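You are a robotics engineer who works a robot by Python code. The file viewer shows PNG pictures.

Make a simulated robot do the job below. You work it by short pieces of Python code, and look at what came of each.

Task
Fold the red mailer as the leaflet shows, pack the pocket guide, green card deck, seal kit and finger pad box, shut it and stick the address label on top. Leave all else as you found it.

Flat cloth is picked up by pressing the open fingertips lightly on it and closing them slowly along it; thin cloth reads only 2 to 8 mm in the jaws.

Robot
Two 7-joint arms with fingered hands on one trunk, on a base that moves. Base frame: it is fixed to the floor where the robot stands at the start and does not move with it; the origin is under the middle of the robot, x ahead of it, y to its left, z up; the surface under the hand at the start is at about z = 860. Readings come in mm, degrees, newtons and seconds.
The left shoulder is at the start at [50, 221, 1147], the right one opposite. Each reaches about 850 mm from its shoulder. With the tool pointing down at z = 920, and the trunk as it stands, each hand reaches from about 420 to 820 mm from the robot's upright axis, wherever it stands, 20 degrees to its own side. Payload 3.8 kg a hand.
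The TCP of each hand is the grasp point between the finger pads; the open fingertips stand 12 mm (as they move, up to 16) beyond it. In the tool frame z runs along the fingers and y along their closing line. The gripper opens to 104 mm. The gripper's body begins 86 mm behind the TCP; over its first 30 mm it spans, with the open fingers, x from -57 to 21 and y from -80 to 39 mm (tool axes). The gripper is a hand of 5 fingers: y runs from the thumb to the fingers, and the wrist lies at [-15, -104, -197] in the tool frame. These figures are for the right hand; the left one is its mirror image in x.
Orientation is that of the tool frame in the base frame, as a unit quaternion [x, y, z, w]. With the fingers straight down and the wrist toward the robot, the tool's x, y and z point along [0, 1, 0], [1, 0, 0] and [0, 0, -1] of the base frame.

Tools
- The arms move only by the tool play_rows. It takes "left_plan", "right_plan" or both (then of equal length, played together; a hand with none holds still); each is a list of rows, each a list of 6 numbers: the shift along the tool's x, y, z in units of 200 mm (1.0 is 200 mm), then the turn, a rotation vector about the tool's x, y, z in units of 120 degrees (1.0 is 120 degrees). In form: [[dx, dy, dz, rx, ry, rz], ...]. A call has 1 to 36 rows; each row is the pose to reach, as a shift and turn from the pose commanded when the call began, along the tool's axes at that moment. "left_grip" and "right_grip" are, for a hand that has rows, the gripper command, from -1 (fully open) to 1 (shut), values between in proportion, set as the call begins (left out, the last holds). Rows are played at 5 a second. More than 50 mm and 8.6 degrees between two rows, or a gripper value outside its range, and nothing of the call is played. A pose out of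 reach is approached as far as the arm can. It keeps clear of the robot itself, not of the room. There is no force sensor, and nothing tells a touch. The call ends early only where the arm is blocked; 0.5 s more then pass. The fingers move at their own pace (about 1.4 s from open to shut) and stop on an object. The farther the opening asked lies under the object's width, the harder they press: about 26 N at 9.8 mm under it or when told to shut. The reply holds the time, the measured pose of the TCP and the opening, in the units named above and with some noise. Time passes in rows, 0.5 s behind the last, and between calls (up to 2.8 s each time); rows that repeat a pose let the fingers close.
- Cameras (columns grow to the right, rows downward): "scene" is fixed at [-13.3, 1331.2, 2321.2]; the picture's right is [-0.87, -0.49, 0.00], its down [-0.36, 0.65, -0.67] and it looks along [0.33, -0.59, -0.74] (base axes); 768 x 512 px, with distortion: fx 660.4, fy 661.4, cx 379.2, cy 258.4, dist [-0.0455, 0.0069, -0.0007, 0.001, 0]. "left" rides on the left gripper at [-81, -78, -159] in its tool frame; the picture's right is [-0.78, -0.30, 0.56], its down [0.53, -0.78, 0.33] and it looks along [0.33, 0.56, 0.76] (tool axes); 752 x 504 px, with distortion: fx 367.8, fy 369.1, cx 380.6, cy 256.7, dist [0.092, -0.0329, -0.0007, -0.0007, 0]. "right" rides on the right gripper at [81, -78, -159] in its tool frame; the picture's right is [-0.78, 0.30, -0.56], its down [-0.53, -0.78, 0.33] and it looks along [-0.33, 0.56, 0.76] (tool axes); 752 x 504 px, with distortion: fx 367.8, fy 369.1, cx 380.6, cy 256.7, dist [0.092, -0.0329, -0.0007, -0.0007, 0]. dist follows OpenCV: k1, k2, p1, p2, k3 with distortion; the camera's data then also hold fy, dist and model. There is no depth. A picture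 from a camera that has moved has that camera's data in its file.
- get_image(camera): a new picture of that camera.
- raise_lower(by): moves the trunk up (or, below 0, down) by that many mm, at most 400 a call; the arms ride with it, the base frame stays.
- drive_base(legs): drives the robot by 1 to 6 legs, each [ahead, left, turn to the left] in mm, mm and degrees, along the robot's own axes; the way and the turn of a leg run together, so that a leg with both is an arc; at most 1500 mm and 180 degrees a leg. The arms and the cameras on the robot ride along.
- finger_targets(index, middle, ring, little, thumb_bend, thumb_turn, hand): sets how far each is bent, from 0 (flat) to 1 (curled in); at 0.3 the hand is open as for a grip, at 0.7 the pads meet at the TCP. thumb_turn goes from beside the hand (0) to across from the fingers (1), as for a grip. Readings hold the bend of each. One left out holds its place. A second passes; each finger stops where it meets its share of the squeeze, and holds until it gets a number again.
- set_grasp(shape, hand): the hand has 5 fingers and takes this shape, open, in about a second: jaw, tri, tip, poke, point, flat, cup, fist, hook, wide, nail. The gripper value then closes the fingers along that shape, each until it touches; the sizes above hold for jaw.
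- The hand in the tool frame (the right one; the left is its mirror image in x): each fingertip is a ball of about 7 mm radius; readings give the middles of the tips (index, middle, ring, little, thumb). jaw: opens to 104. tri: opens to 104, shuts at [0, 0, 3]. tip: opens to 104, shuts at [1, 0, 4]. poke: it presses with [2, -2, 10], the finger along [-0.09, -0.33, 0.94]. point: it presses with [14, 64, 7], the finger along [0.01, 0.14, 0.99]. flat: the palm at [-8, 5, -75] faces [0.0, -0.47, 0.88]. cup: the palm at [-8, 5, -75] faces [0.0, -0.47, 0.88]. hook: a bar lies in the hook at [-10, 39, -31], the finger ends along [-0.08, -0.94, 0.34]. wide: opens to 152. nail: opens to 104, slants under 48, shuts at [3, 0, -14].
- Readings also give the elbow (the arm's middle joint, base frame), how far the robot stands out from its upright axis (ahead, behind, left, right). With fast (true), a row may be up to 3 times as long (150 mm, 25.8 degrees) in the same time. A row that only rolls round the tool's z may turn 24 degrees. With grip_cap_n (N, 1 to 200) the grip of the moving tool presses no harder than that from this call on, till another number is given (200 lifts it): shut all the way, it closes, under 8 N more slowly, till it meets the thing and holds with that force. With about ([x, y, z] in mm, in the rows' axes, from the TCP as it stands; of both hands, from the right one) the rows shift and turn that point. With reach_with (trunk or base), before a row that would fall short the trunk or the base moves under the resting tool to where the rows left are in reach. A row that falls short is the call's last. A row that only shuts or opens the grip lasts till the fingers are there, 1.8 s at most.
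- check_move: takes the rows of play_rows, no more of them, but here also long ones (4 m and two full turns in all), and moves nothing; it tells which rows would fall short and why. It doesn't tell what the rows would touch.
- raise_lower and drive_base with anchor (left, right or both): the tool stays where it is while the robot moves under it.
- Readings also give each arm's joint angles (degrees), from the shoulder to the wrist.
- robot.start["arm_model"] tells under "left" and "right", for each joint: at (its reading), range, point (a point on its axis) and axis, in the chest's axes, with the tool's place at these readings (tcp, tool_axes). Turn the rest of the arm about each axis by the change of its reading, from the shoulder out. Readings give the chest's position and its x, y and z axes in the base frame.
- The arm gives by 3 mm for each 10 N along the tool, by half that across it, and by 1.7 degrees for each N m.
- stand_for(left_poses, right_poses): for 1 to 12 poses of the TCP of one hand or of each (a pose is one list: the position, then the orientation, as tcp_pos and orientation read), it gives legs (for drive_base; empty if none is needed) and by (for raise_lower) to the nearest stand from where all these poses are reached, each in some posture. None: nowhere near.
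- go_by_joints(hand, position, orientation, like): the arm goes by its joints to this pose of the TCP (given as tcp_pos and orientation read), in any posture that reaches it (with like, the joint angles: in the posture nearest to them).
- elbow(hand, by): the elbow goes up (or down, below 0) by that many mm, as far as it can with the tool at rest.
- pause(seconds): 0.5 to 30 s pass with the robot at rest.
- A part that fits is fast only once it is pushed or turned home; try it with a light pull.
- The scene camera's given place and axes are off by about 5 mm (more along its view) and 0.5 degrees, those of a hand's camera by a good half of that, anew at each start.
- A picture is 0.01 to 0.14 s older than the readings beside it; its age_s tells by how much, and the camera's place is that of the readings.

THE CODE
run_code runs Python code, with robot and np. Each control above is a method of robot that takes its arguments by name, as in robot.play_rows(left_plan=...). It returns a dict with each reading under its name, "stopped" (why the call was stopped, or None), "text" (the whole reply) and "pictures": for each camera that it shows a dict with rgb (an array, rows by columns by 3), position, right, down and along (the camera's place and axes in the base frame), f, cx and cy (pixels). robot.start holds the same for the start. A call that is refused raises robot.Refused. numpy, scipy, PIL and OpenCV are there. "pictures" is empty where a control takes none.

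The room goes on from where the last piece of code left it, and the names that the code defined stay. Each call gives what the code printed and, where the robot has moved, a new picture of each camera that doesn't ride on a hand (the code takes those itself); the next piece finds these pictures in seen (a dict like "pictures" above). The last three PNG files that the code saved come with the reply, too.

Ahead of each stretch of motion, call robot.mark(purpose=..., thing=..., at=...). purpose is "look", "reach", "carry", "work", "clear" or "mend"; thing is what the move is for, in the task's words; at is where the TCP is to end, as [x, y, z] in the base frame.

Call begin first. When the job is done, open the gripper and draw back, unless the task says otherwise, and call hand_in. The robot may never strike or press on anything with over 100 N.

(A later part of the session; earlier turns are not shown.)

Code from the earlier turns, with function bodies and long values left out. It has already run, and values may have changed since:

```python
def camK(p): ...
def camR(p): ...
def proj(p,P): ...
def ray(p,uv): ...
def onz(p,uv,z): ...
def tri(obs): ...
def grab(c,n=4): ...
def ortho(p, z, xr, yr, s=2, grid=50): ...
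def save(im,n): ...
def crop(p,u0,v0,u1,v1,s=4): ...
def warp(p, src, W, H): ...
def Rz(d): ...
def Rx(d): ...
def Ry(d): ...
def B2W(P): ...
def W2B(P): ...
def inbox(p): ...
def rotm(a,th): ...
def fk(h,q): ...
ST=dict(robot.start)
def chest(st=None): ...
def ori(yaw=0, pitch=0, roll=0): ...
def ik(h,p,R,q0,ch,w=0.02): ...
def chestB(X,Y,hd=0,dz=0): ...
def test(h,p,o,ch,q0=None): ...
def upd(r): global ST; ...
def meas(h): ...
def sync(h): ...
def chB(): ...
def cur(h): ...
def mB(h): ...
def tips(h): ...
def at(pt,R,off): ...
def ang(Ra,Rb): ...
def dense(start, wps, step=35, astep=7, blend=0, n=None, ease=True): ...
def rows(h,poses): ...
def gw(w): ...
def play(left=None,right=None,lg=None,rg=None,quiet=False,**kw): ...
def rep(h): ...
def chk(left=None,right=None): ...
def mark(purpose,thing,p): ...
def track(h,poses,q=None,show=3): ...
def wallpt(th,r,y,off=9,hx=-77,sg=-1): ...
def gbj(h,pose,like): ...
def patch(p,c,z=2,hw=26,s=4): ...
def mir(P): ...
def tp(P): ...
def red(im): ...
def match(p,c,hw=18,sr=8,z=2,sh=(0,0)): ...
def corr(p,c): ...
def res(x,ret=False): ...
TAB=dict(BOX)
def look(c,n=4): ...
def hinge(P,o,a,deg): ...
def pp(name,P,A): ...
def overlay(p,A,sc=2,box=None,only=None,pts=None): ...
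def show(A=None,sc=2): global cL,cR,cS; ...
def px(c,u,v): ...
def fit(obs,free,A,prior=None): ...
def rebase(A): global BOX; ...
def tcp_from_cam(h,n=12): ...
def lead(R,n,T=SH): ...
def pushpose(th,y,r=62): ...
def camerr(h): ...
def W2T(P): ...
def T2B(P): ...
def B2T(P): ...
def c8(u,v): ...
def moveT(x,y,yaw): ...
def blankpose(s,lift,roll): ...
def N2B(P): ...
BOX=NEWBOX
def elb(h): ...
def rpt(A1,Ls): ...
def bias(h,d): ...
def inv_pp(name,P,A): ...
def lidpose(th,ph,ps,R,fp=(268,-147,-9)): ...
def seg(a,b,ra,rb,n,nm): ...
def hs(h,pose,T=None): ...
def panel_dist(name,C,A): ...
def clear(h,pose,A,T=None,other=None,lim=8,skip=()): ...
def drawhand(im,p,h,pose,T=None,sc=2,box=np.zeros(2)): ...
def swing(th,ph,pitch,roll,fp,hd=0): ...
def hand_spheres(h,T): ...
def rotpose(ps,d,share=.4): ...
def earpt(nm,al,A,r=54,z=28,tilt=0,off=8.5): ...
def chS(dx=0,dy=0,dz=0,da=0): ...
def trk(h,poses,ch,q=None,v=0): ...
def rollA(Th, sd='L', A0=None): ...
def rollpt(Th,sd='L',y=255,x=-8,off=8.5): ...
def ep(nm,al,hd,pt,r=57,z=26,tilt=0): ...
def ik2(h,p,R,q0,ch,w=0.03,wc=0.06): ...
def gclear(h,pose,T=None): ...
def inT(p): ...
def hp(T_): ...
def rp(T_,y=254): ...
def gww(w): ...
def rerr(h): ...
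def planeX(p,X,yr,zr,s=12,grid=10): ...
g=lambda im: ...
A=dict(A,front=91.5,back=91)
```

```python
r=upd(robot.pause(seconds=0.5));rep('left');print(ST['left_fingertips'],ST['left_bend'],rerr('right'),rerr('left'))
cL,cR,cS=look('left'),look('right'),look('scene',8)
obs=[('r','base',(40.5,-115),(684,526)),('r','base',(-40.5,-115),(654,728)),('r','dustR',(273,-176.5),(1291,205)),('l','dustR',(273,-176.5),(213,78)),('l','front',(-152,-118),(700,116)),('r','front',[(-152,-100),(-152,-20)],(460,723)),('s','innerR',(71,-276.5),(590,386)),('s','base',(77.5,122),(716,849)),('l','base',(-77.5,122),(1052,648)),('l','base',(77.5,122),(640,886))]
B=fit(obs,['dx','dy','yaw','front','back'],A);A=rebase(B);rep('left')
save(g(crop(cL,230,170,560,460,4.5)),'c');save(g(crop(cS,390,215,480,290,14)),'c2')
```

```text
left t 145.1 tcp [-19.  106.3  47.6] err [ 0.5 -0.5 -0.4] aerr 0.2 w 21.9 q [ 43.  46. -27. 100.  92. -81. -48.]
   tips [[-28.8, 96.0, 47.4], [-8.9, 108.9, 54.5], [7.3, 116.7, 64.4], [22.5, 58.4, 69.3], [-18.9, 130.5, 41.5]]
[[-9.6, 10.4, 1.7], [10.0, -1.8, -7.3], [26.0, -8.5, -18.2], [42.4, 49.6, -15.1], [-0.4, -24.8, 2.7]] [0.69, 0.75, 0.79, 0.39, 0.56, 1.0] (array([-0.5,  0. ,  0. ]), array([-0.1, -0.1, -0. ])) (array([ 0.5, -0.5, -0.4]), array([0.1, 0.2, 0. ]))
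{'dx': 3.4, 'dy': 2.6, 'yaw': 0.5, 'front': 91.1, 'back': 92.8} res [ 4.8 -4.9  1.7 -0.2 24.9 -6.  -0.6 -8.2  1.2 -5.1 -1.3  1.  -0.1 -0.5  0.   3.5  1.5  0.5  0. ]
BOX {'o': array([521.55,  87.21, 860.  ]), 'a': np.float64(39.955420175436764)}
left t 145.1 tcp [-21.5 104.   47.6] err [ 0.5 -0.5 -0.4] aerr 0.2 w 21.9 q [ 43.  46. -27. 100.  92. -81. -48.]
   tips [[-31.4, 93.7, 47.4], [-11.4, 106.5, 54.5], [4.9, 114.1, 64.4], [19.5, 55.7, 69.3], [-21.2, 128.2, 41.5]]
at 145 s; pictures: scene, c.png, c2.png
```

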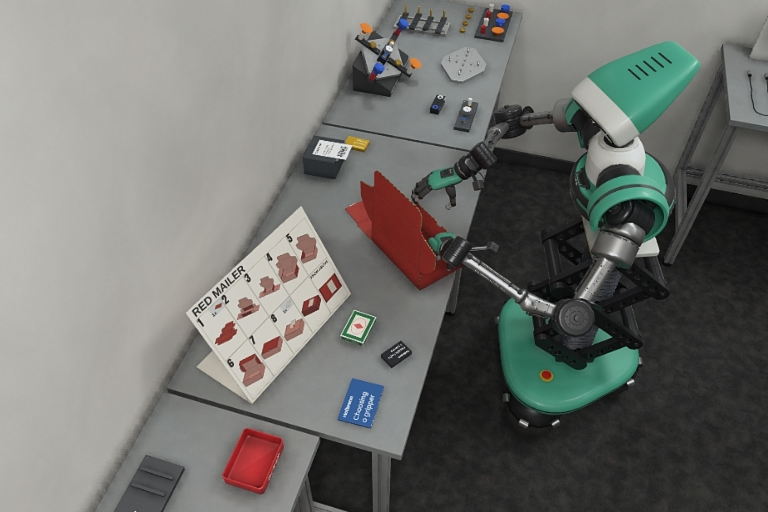

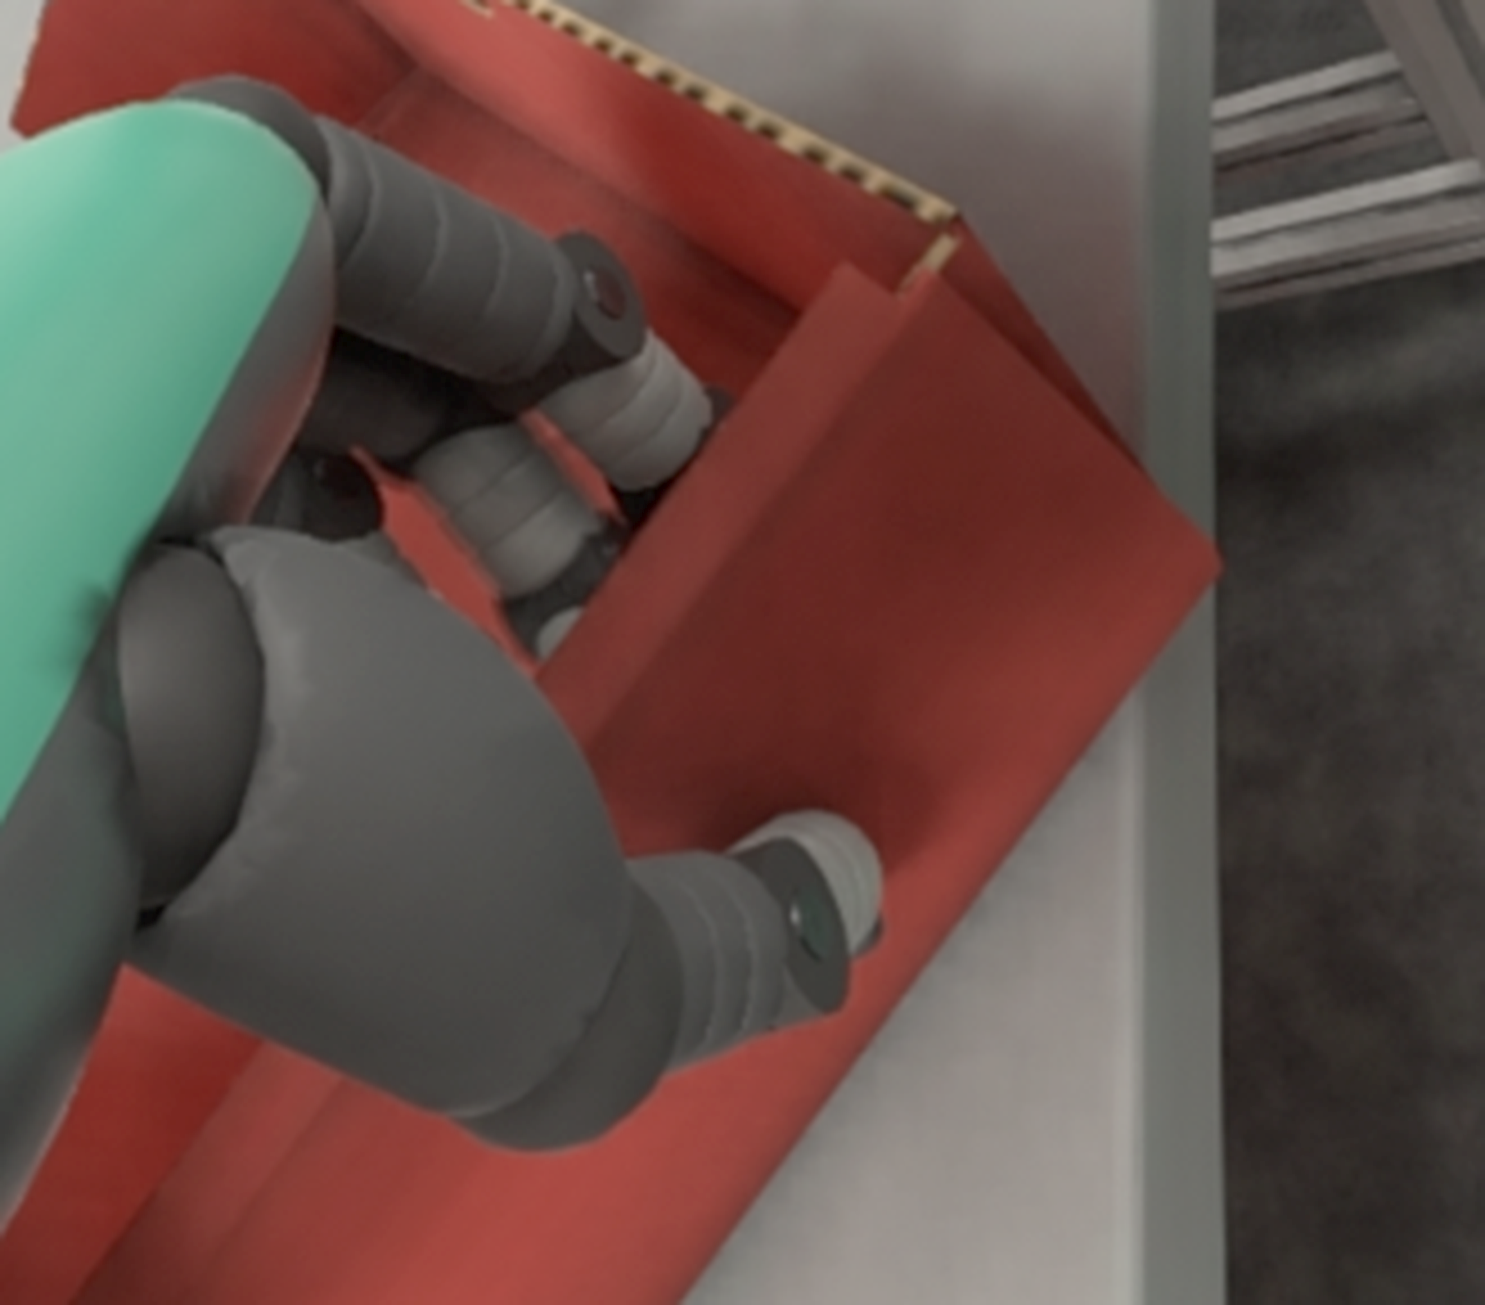

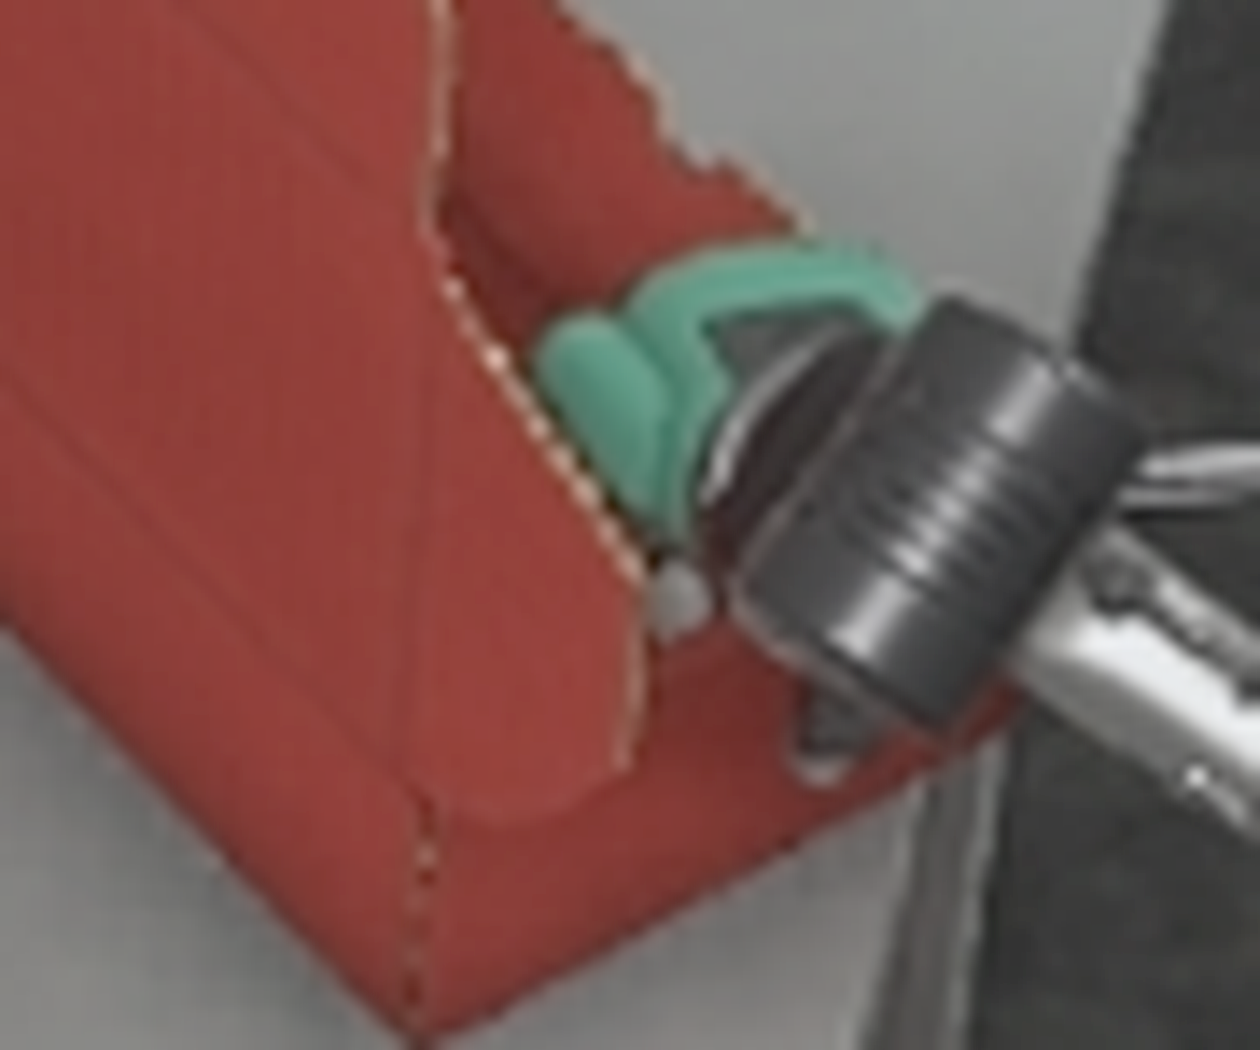

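```python
A=dict(A,sideL=90,stripL=85,innerL=80,front=87,back=91)
B=dict(A,yaw=24,dx=45,dy=18)
show(B)
```

```text
at 145 s; pictures: l.png, r.png, s.png
```

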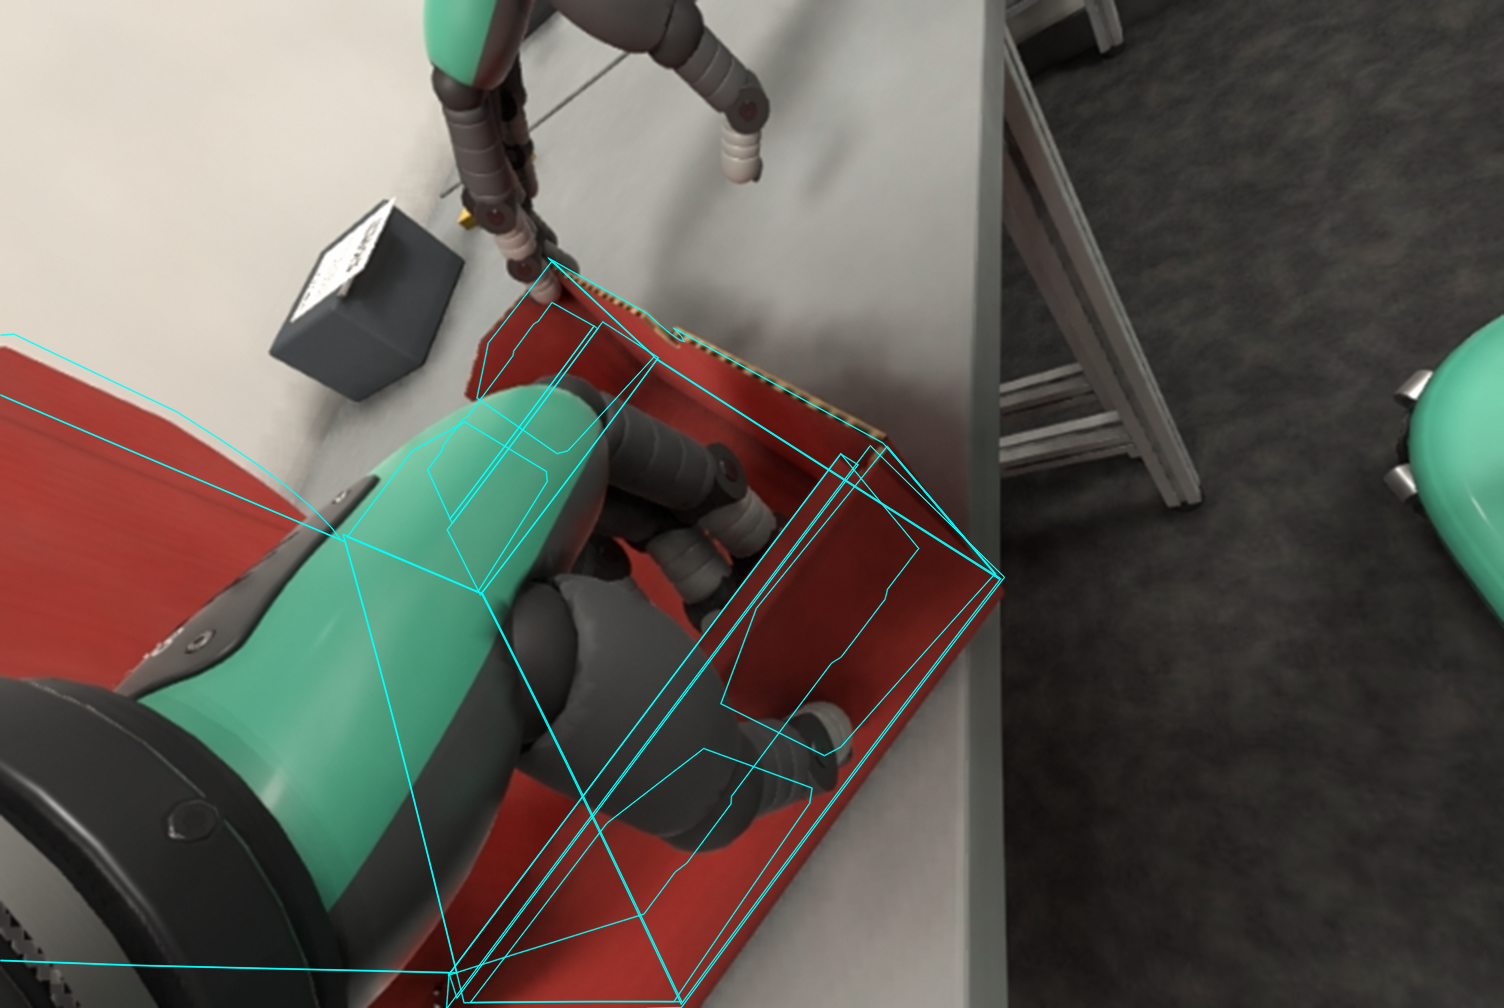

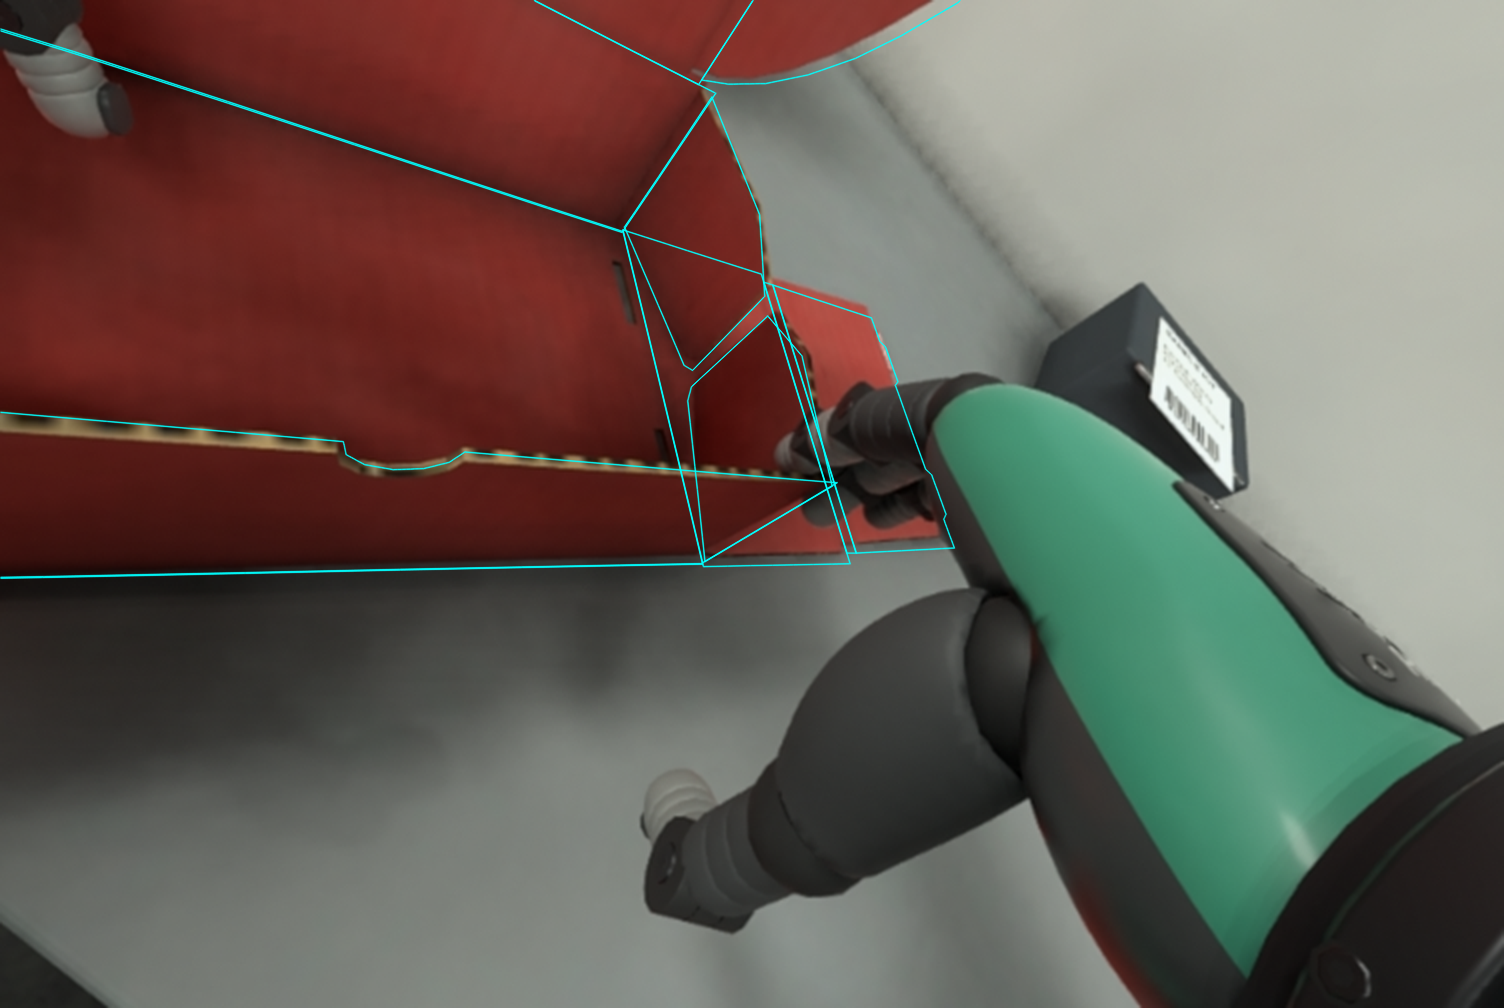

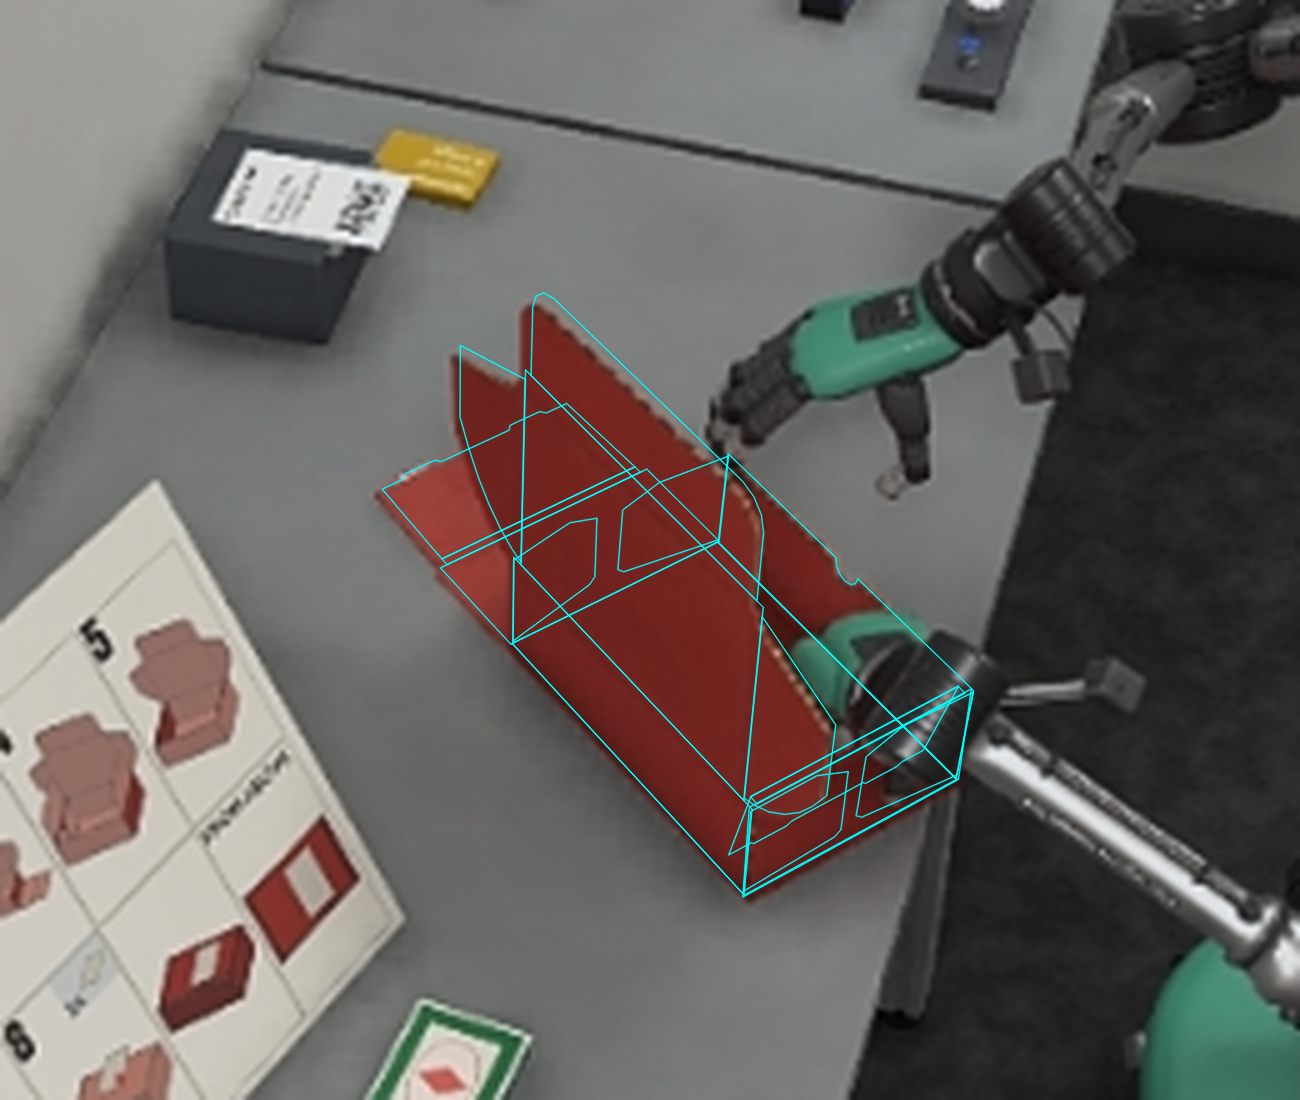

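```python
obs=[('r','base',(40.5,-115),(624,292)),('r','back',(151.5,-118),(706,88)),('r','front',(-152,-16),(465,457)),('r','front',(-152,16),(339,448)),('l','front',(-152,118),(886,437)),('l','base',(-77.5,122),(1004,594)),('s','innerR',(71,-276.5),(375,496)),('s','base',(77.5,122),(745,903)),('s','dustR',(273,-176.5),(451,355)),('r','innerR',(71,-276.5),(865,306)),('r','base',(-77.5,-118),(700,558))]
B=fit(obs,['dx','dy','yaw','front','back'],B);A=rebase(B);print(B2T([0,0,0]),BOX['a']-TAB['a']);rep('left');rep('right')
r0=cur('right');V=(np.array([-62,-48,122.]),ori(0,5))
Rp=dense(r0,[(r0[0]+[-4,0,40],r0[1]),V],step=30,astep=8,blend=.6)
for a in Rp: print(a[0].round(),clear('right',a,A,other=hs('left',cur('left'))))
chk(right=Rp)
```

```text
{'dx': 47.9, 'dy': 19.9, 'yaw': 24.5, 'front': 83.6, 'back': 91.6} res [  2.2  -0.7   2.1  -2.1  13.9   0.6 -15.8  -1.8   1.1  -0.4   0.1  -1.7  -0.   -0.5   0.   -0.2   1.1  -1.4   0.8   1.3  -0.6  -2.8]
BOX {'o': array([545.5 , 133.28, 860.  ]), 'a': np.float64(64.4369240160356)}
[ 0.73 89.59  0.  ] 51.536924016035606
left t 145.1 tcp [-28.4 105.3  47.6] err [ 0.2 -0.6 -0.4] aerr 0.2 w 21.9 q [ 43.  46. -27. 100.  92. -81. -48.]
   tips [[-41.6, 100.0, 47.4], [-18.2, 103.3, 54.5], [-0.2, 103.6, 64.4], [-11.0, 44.3, 69.3], [-18.1, 127.1, 41.5]]
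right t 145.1 tcp [-128.8  -79.9   63.9] err [-0.5  0.3  0. ] aerr 0.2 w 89.1 q [ 64.  31. -62. 115.  26. -91.  63.]
   tips [[-73.3, -111.3, 71.0], [-85.6, -123.1, 66.5], [-91.1, -140.2, 75.2], [-106.0, -147.0, 91.9], [-159.0, -53.6, 60.0]]
[-130.  -80.   78.] {'indexT>front+': 8, 'middleT>front+': -1, 'indexT>earFR+': 6, 'middleT>earFR-': 1}
[-129.  -79.  101.] {}
[-116.  -73.  108.] {}
[-100.  -66.  112.] {}
[-85. -59. 116.] {}
[-70. -52. 120.] {}
[-62. -48. 122.] {}
every row is in reach
right fingertips at the last pose, as now bent (base frame): [[582.0, 116.0, 986.0], [596.0, 105.0, 980.0], [614.0, 103.0, 990.0], [623.0, 90.0, 1007.0], [539.0, 22.0, 979.0]]
at 145 s; pictures: scene
```

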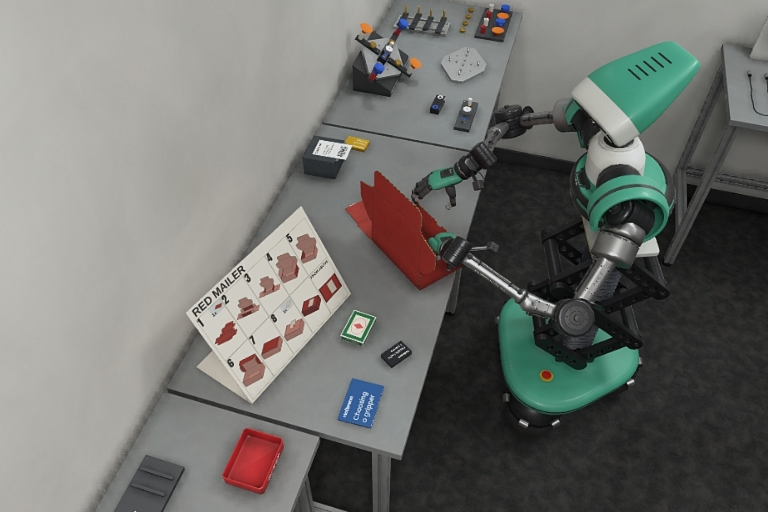

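```python
mark('look','left tabs of the mailer',V[0])
r=play(right=Rp);show(dict(A,sideL=90,stripL=90,innerL=90));save(g(crop(cR,0,40,300,300,5)),'c')
```

```text
right t 147.2 tcp [-61.1 -48.8 122.1] err [ 0.9 -0.8  0.1] aerr 0.3 w 89.0 q [ 74.  24. -57.  98.  51. -76.  25.]
   tips [[2.6, -43.1, 126.5], [-1.8, -60.2, 122.6], [4.5, -77.0, 130.6], [-3.1, -91.1, 147.6], [-101.1, -44.3, 119.9]]
at 147 s; pictures: scene, r.png, s.png, c.png
```

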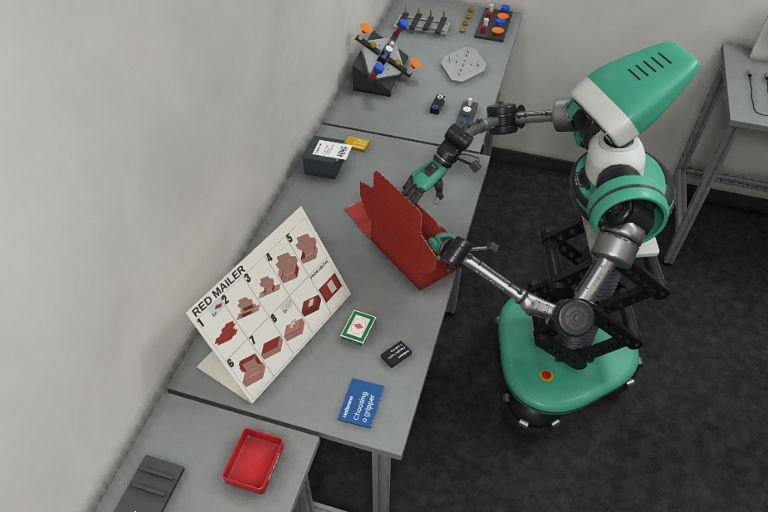

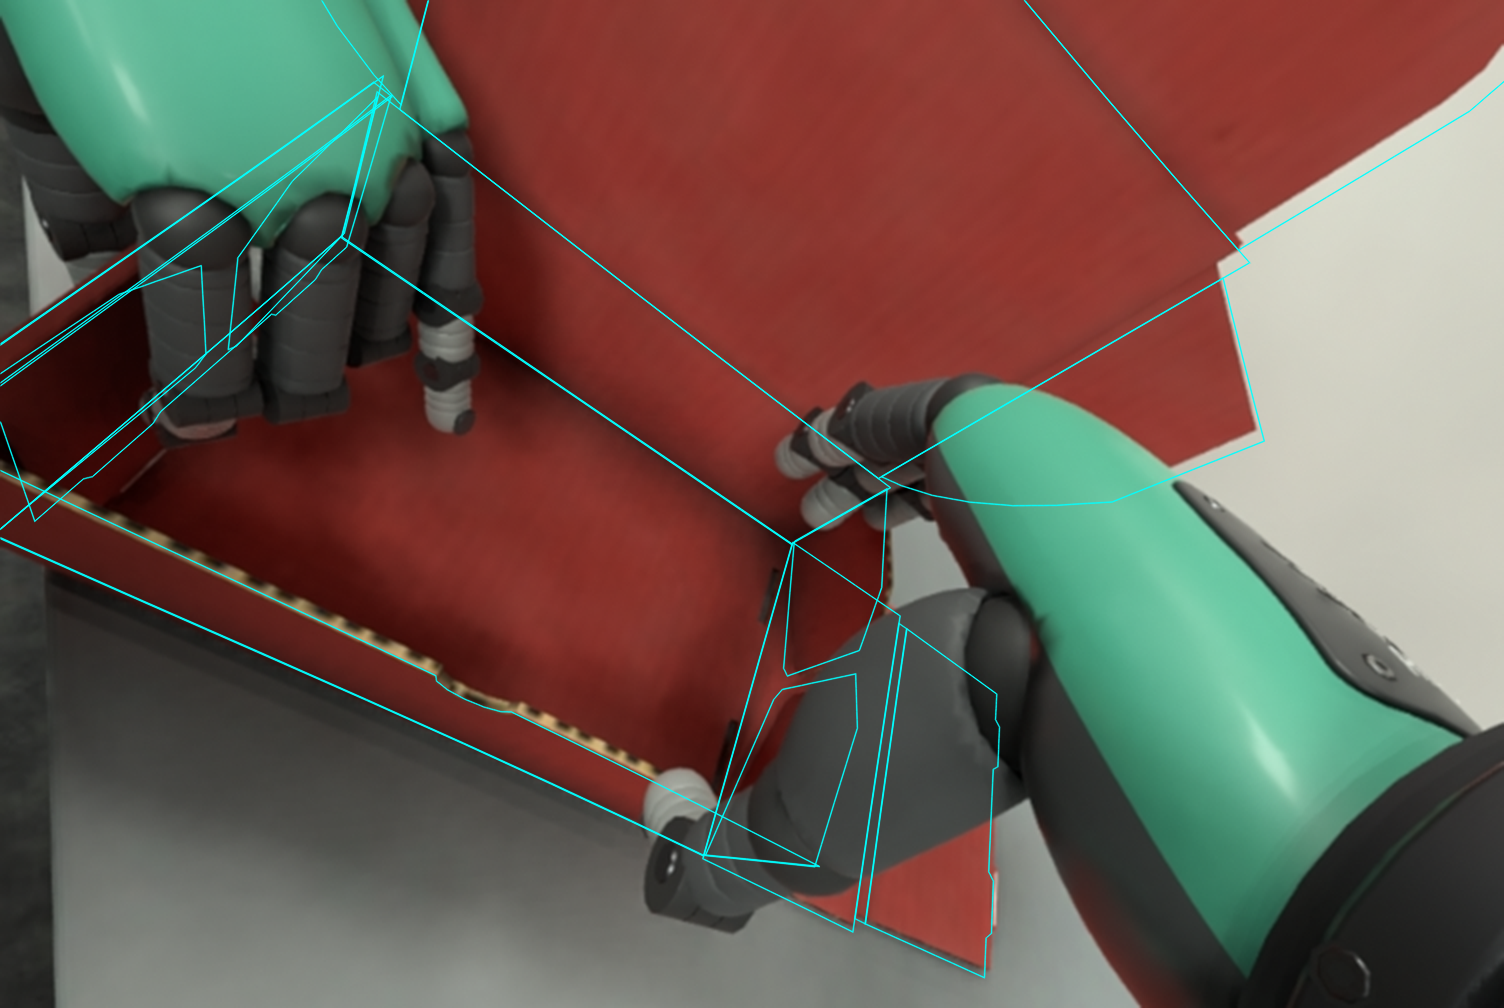

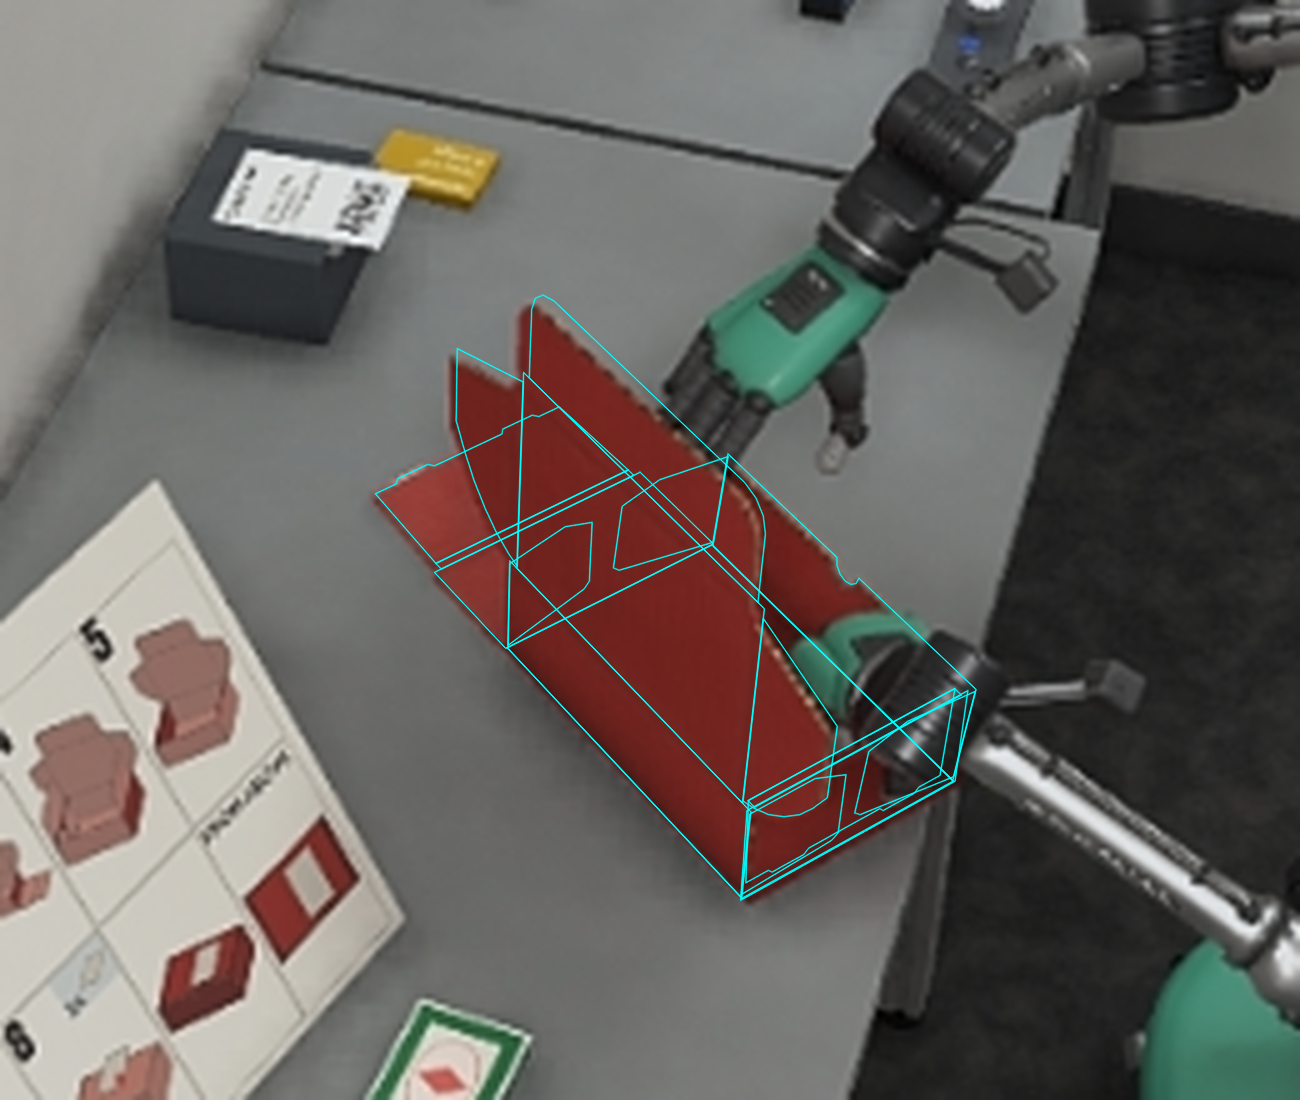

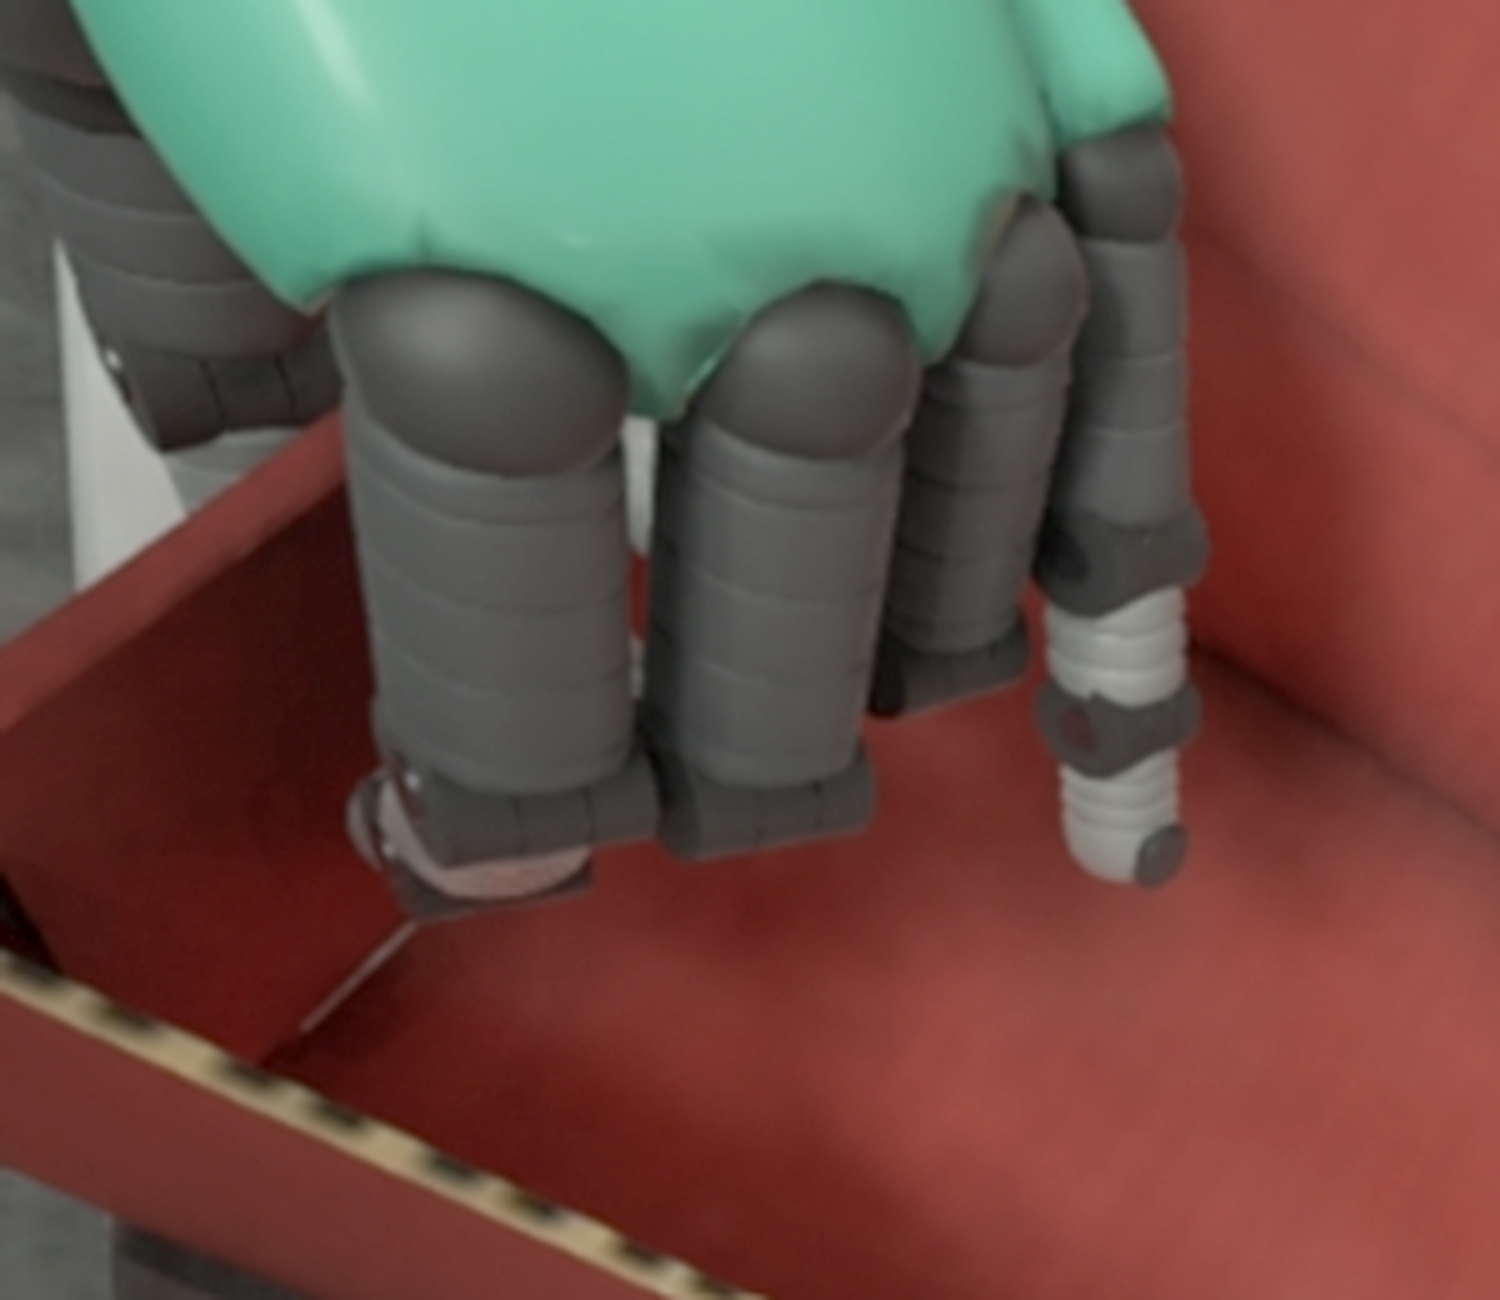

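```python
pr=inbox(cR)
for nm,uv in (('bar a',(305/5,40+1028/5)),('bar b',(415/5,40+922/5)),('tabcorner',(265/5,40+1063/5))):
    print(nm,[onz(pr,np.array(uv),z).round(1) for z in (1,3,5)])
for uv in ((0,40+650/5),(0,40+728/5),(340/5,40+405/5),(340/5,40+465/5)): print(uv,onz(pr,np.array(uv,float),76).round(1))
im=ortho(pr,2,(-90,90),(40,140),s=8,grid=10);save(g(im),'o')
save(g(planeX(pr,-73,(80,140),(-5,95),11)),'c')
```

```text
bar a [array([[-51.9, 105.4,   1. ]]), array([[-52.7, 104.9,   3. ]]), array([[-53.4, 104.3,   5. ]])]
bar b [array([[-34.2, 105.8,   1. ]]), array([[-35. , 105.3,   3. ]]), array([[-35.9, 104.7,   5. ]])]
tabcorner [array([[-57.6, 105.5,   1. ]]), array([[-58.3, 105. ,   3. ]]), array([[-59. , 104.5,   5. ]])]
(0, 170.0) [[-61.8 120.4  76. ]]
(0, 185.6) [[-67.9 115.9  76. ]]
(68.0, 121.0) [[-23.4 121.1  76. ]]
(68.0, 133.0) [[-29.2 117.1  76. ]]
at 147 s; pictures: o.png, c.png
```

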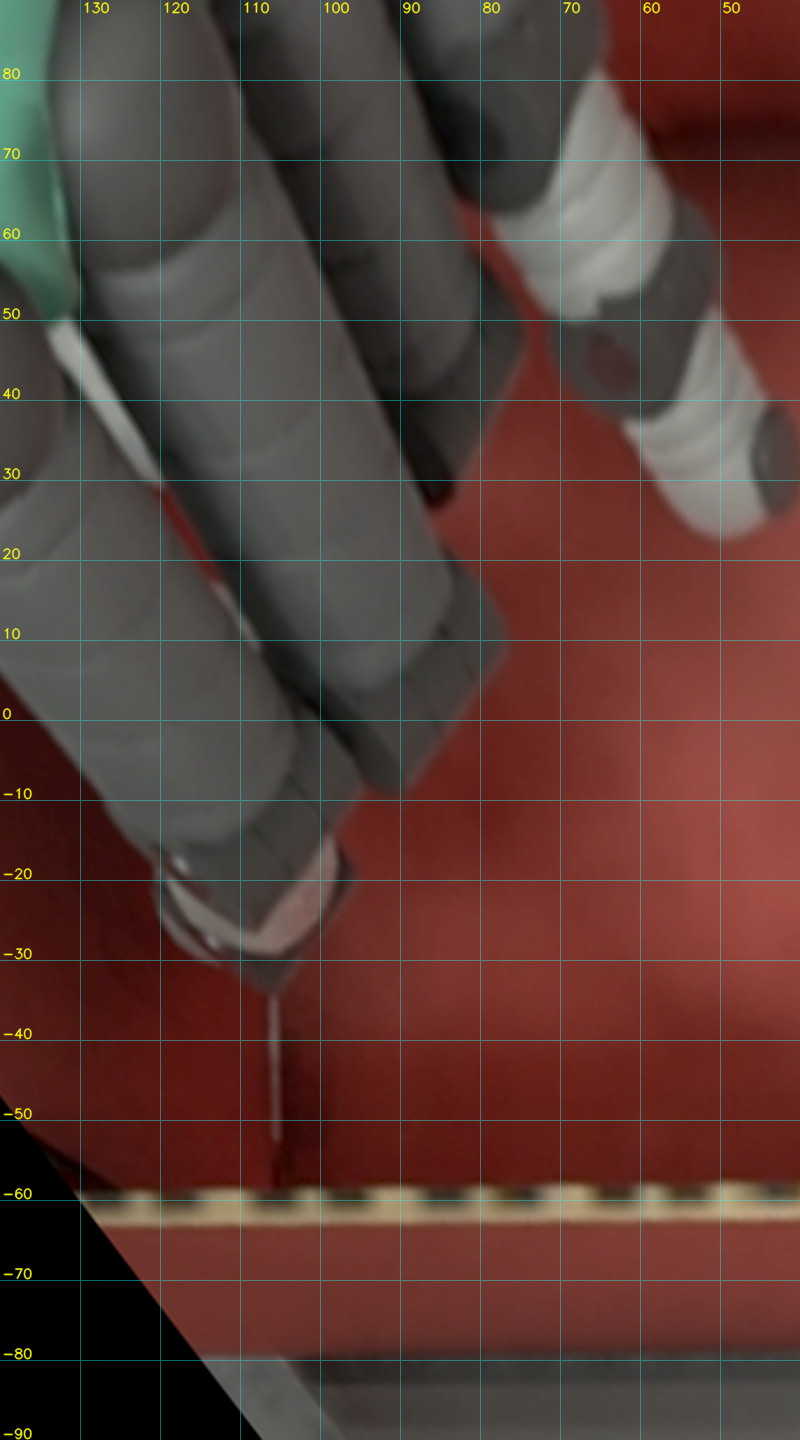

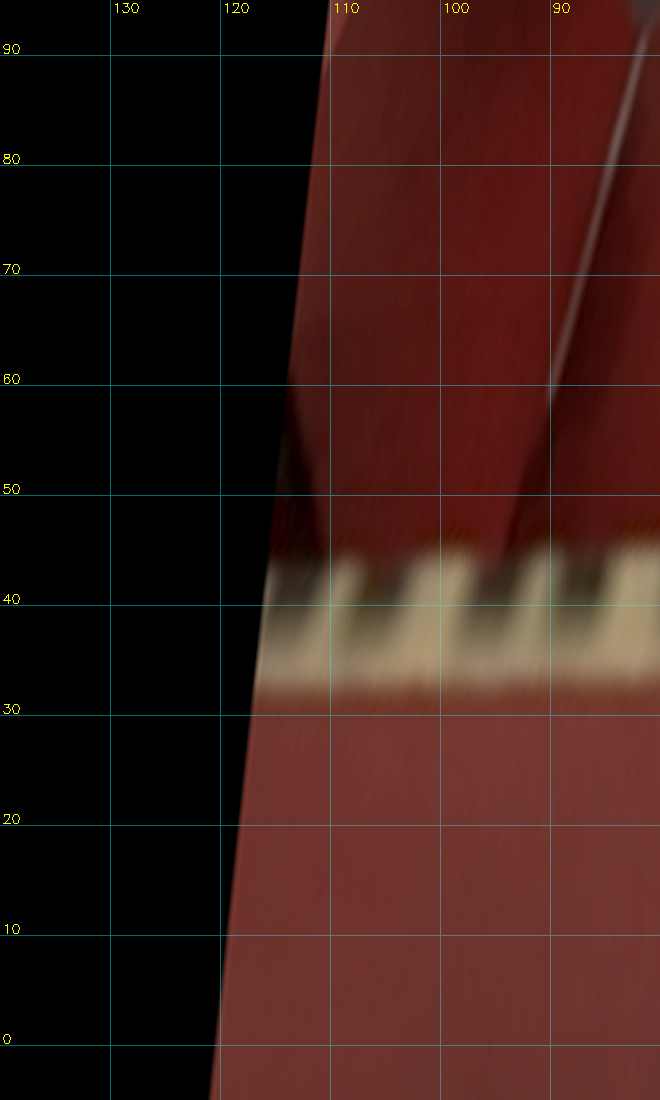

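```python
def predict(P,a=-20): return Rz(a)@(np.array(P,float)-[-20,115,0])+[-28.4,105.3,0]
V2=(predict([-72,-48,124]),ori(-12,5))
mark('clear','mailer',V2[0])
r=play(right=dense(cur('right'),[V2],step=30,astep=8),rg=gww(100))
l0=cur('left');mark('work','left inner wall of the mailer',l0[0])
r=play([l0]*4,lg=1);print(ST['left_fingertips'],ST['left_bend'])
d=predict([0,0,0]);B=dict(A,sideL=90,stripL=62,innerL=110,yaw=-20,dx=d[0],dy=d[1]);show(B)
```

```text
right t 148.5 tcp [-134.   -27.4  124. ] err [-1.   2.7  0. ] aerr 0.1 w 98.6 q [ 69.  31. -57. 118.  43. -88.  45.]
   tips [[-77.7, -33.1, 126.1], [-79.4, -50.7, 124.9], [-84.0, -65.2, 127.5], [-90.2, -80.6, 147.7], [-190.6, -15.5, 116.1]]
left t 150.5 tcp [-29.8 106.7  47.9] err [-1.2  0.8 -0.1] aerr 0.2 w 7.0 q [ 43.  47. -27. 100.  92. -81. -48.]
   tips [[-38.7, 101.4, 46.1], [-21.6, 95.1, 45.6], [-8.8, 87.5, 51.1], [6.5, 84.2, 60.7], [-22.6, 115.5, 45.1]]
[[-5.6, 8.3, 3.0], [12.5, 6.4, 3.2], [27.3, 8.3, -2.2], [42.5, 5.9, -12.3], [2.6, -11.4, 1.2]] [0.7, 0.7, 0.7, 0.71, 0.64, 1.0]
at 151 s; pictures: scene, l.png, r.png, s.png
```

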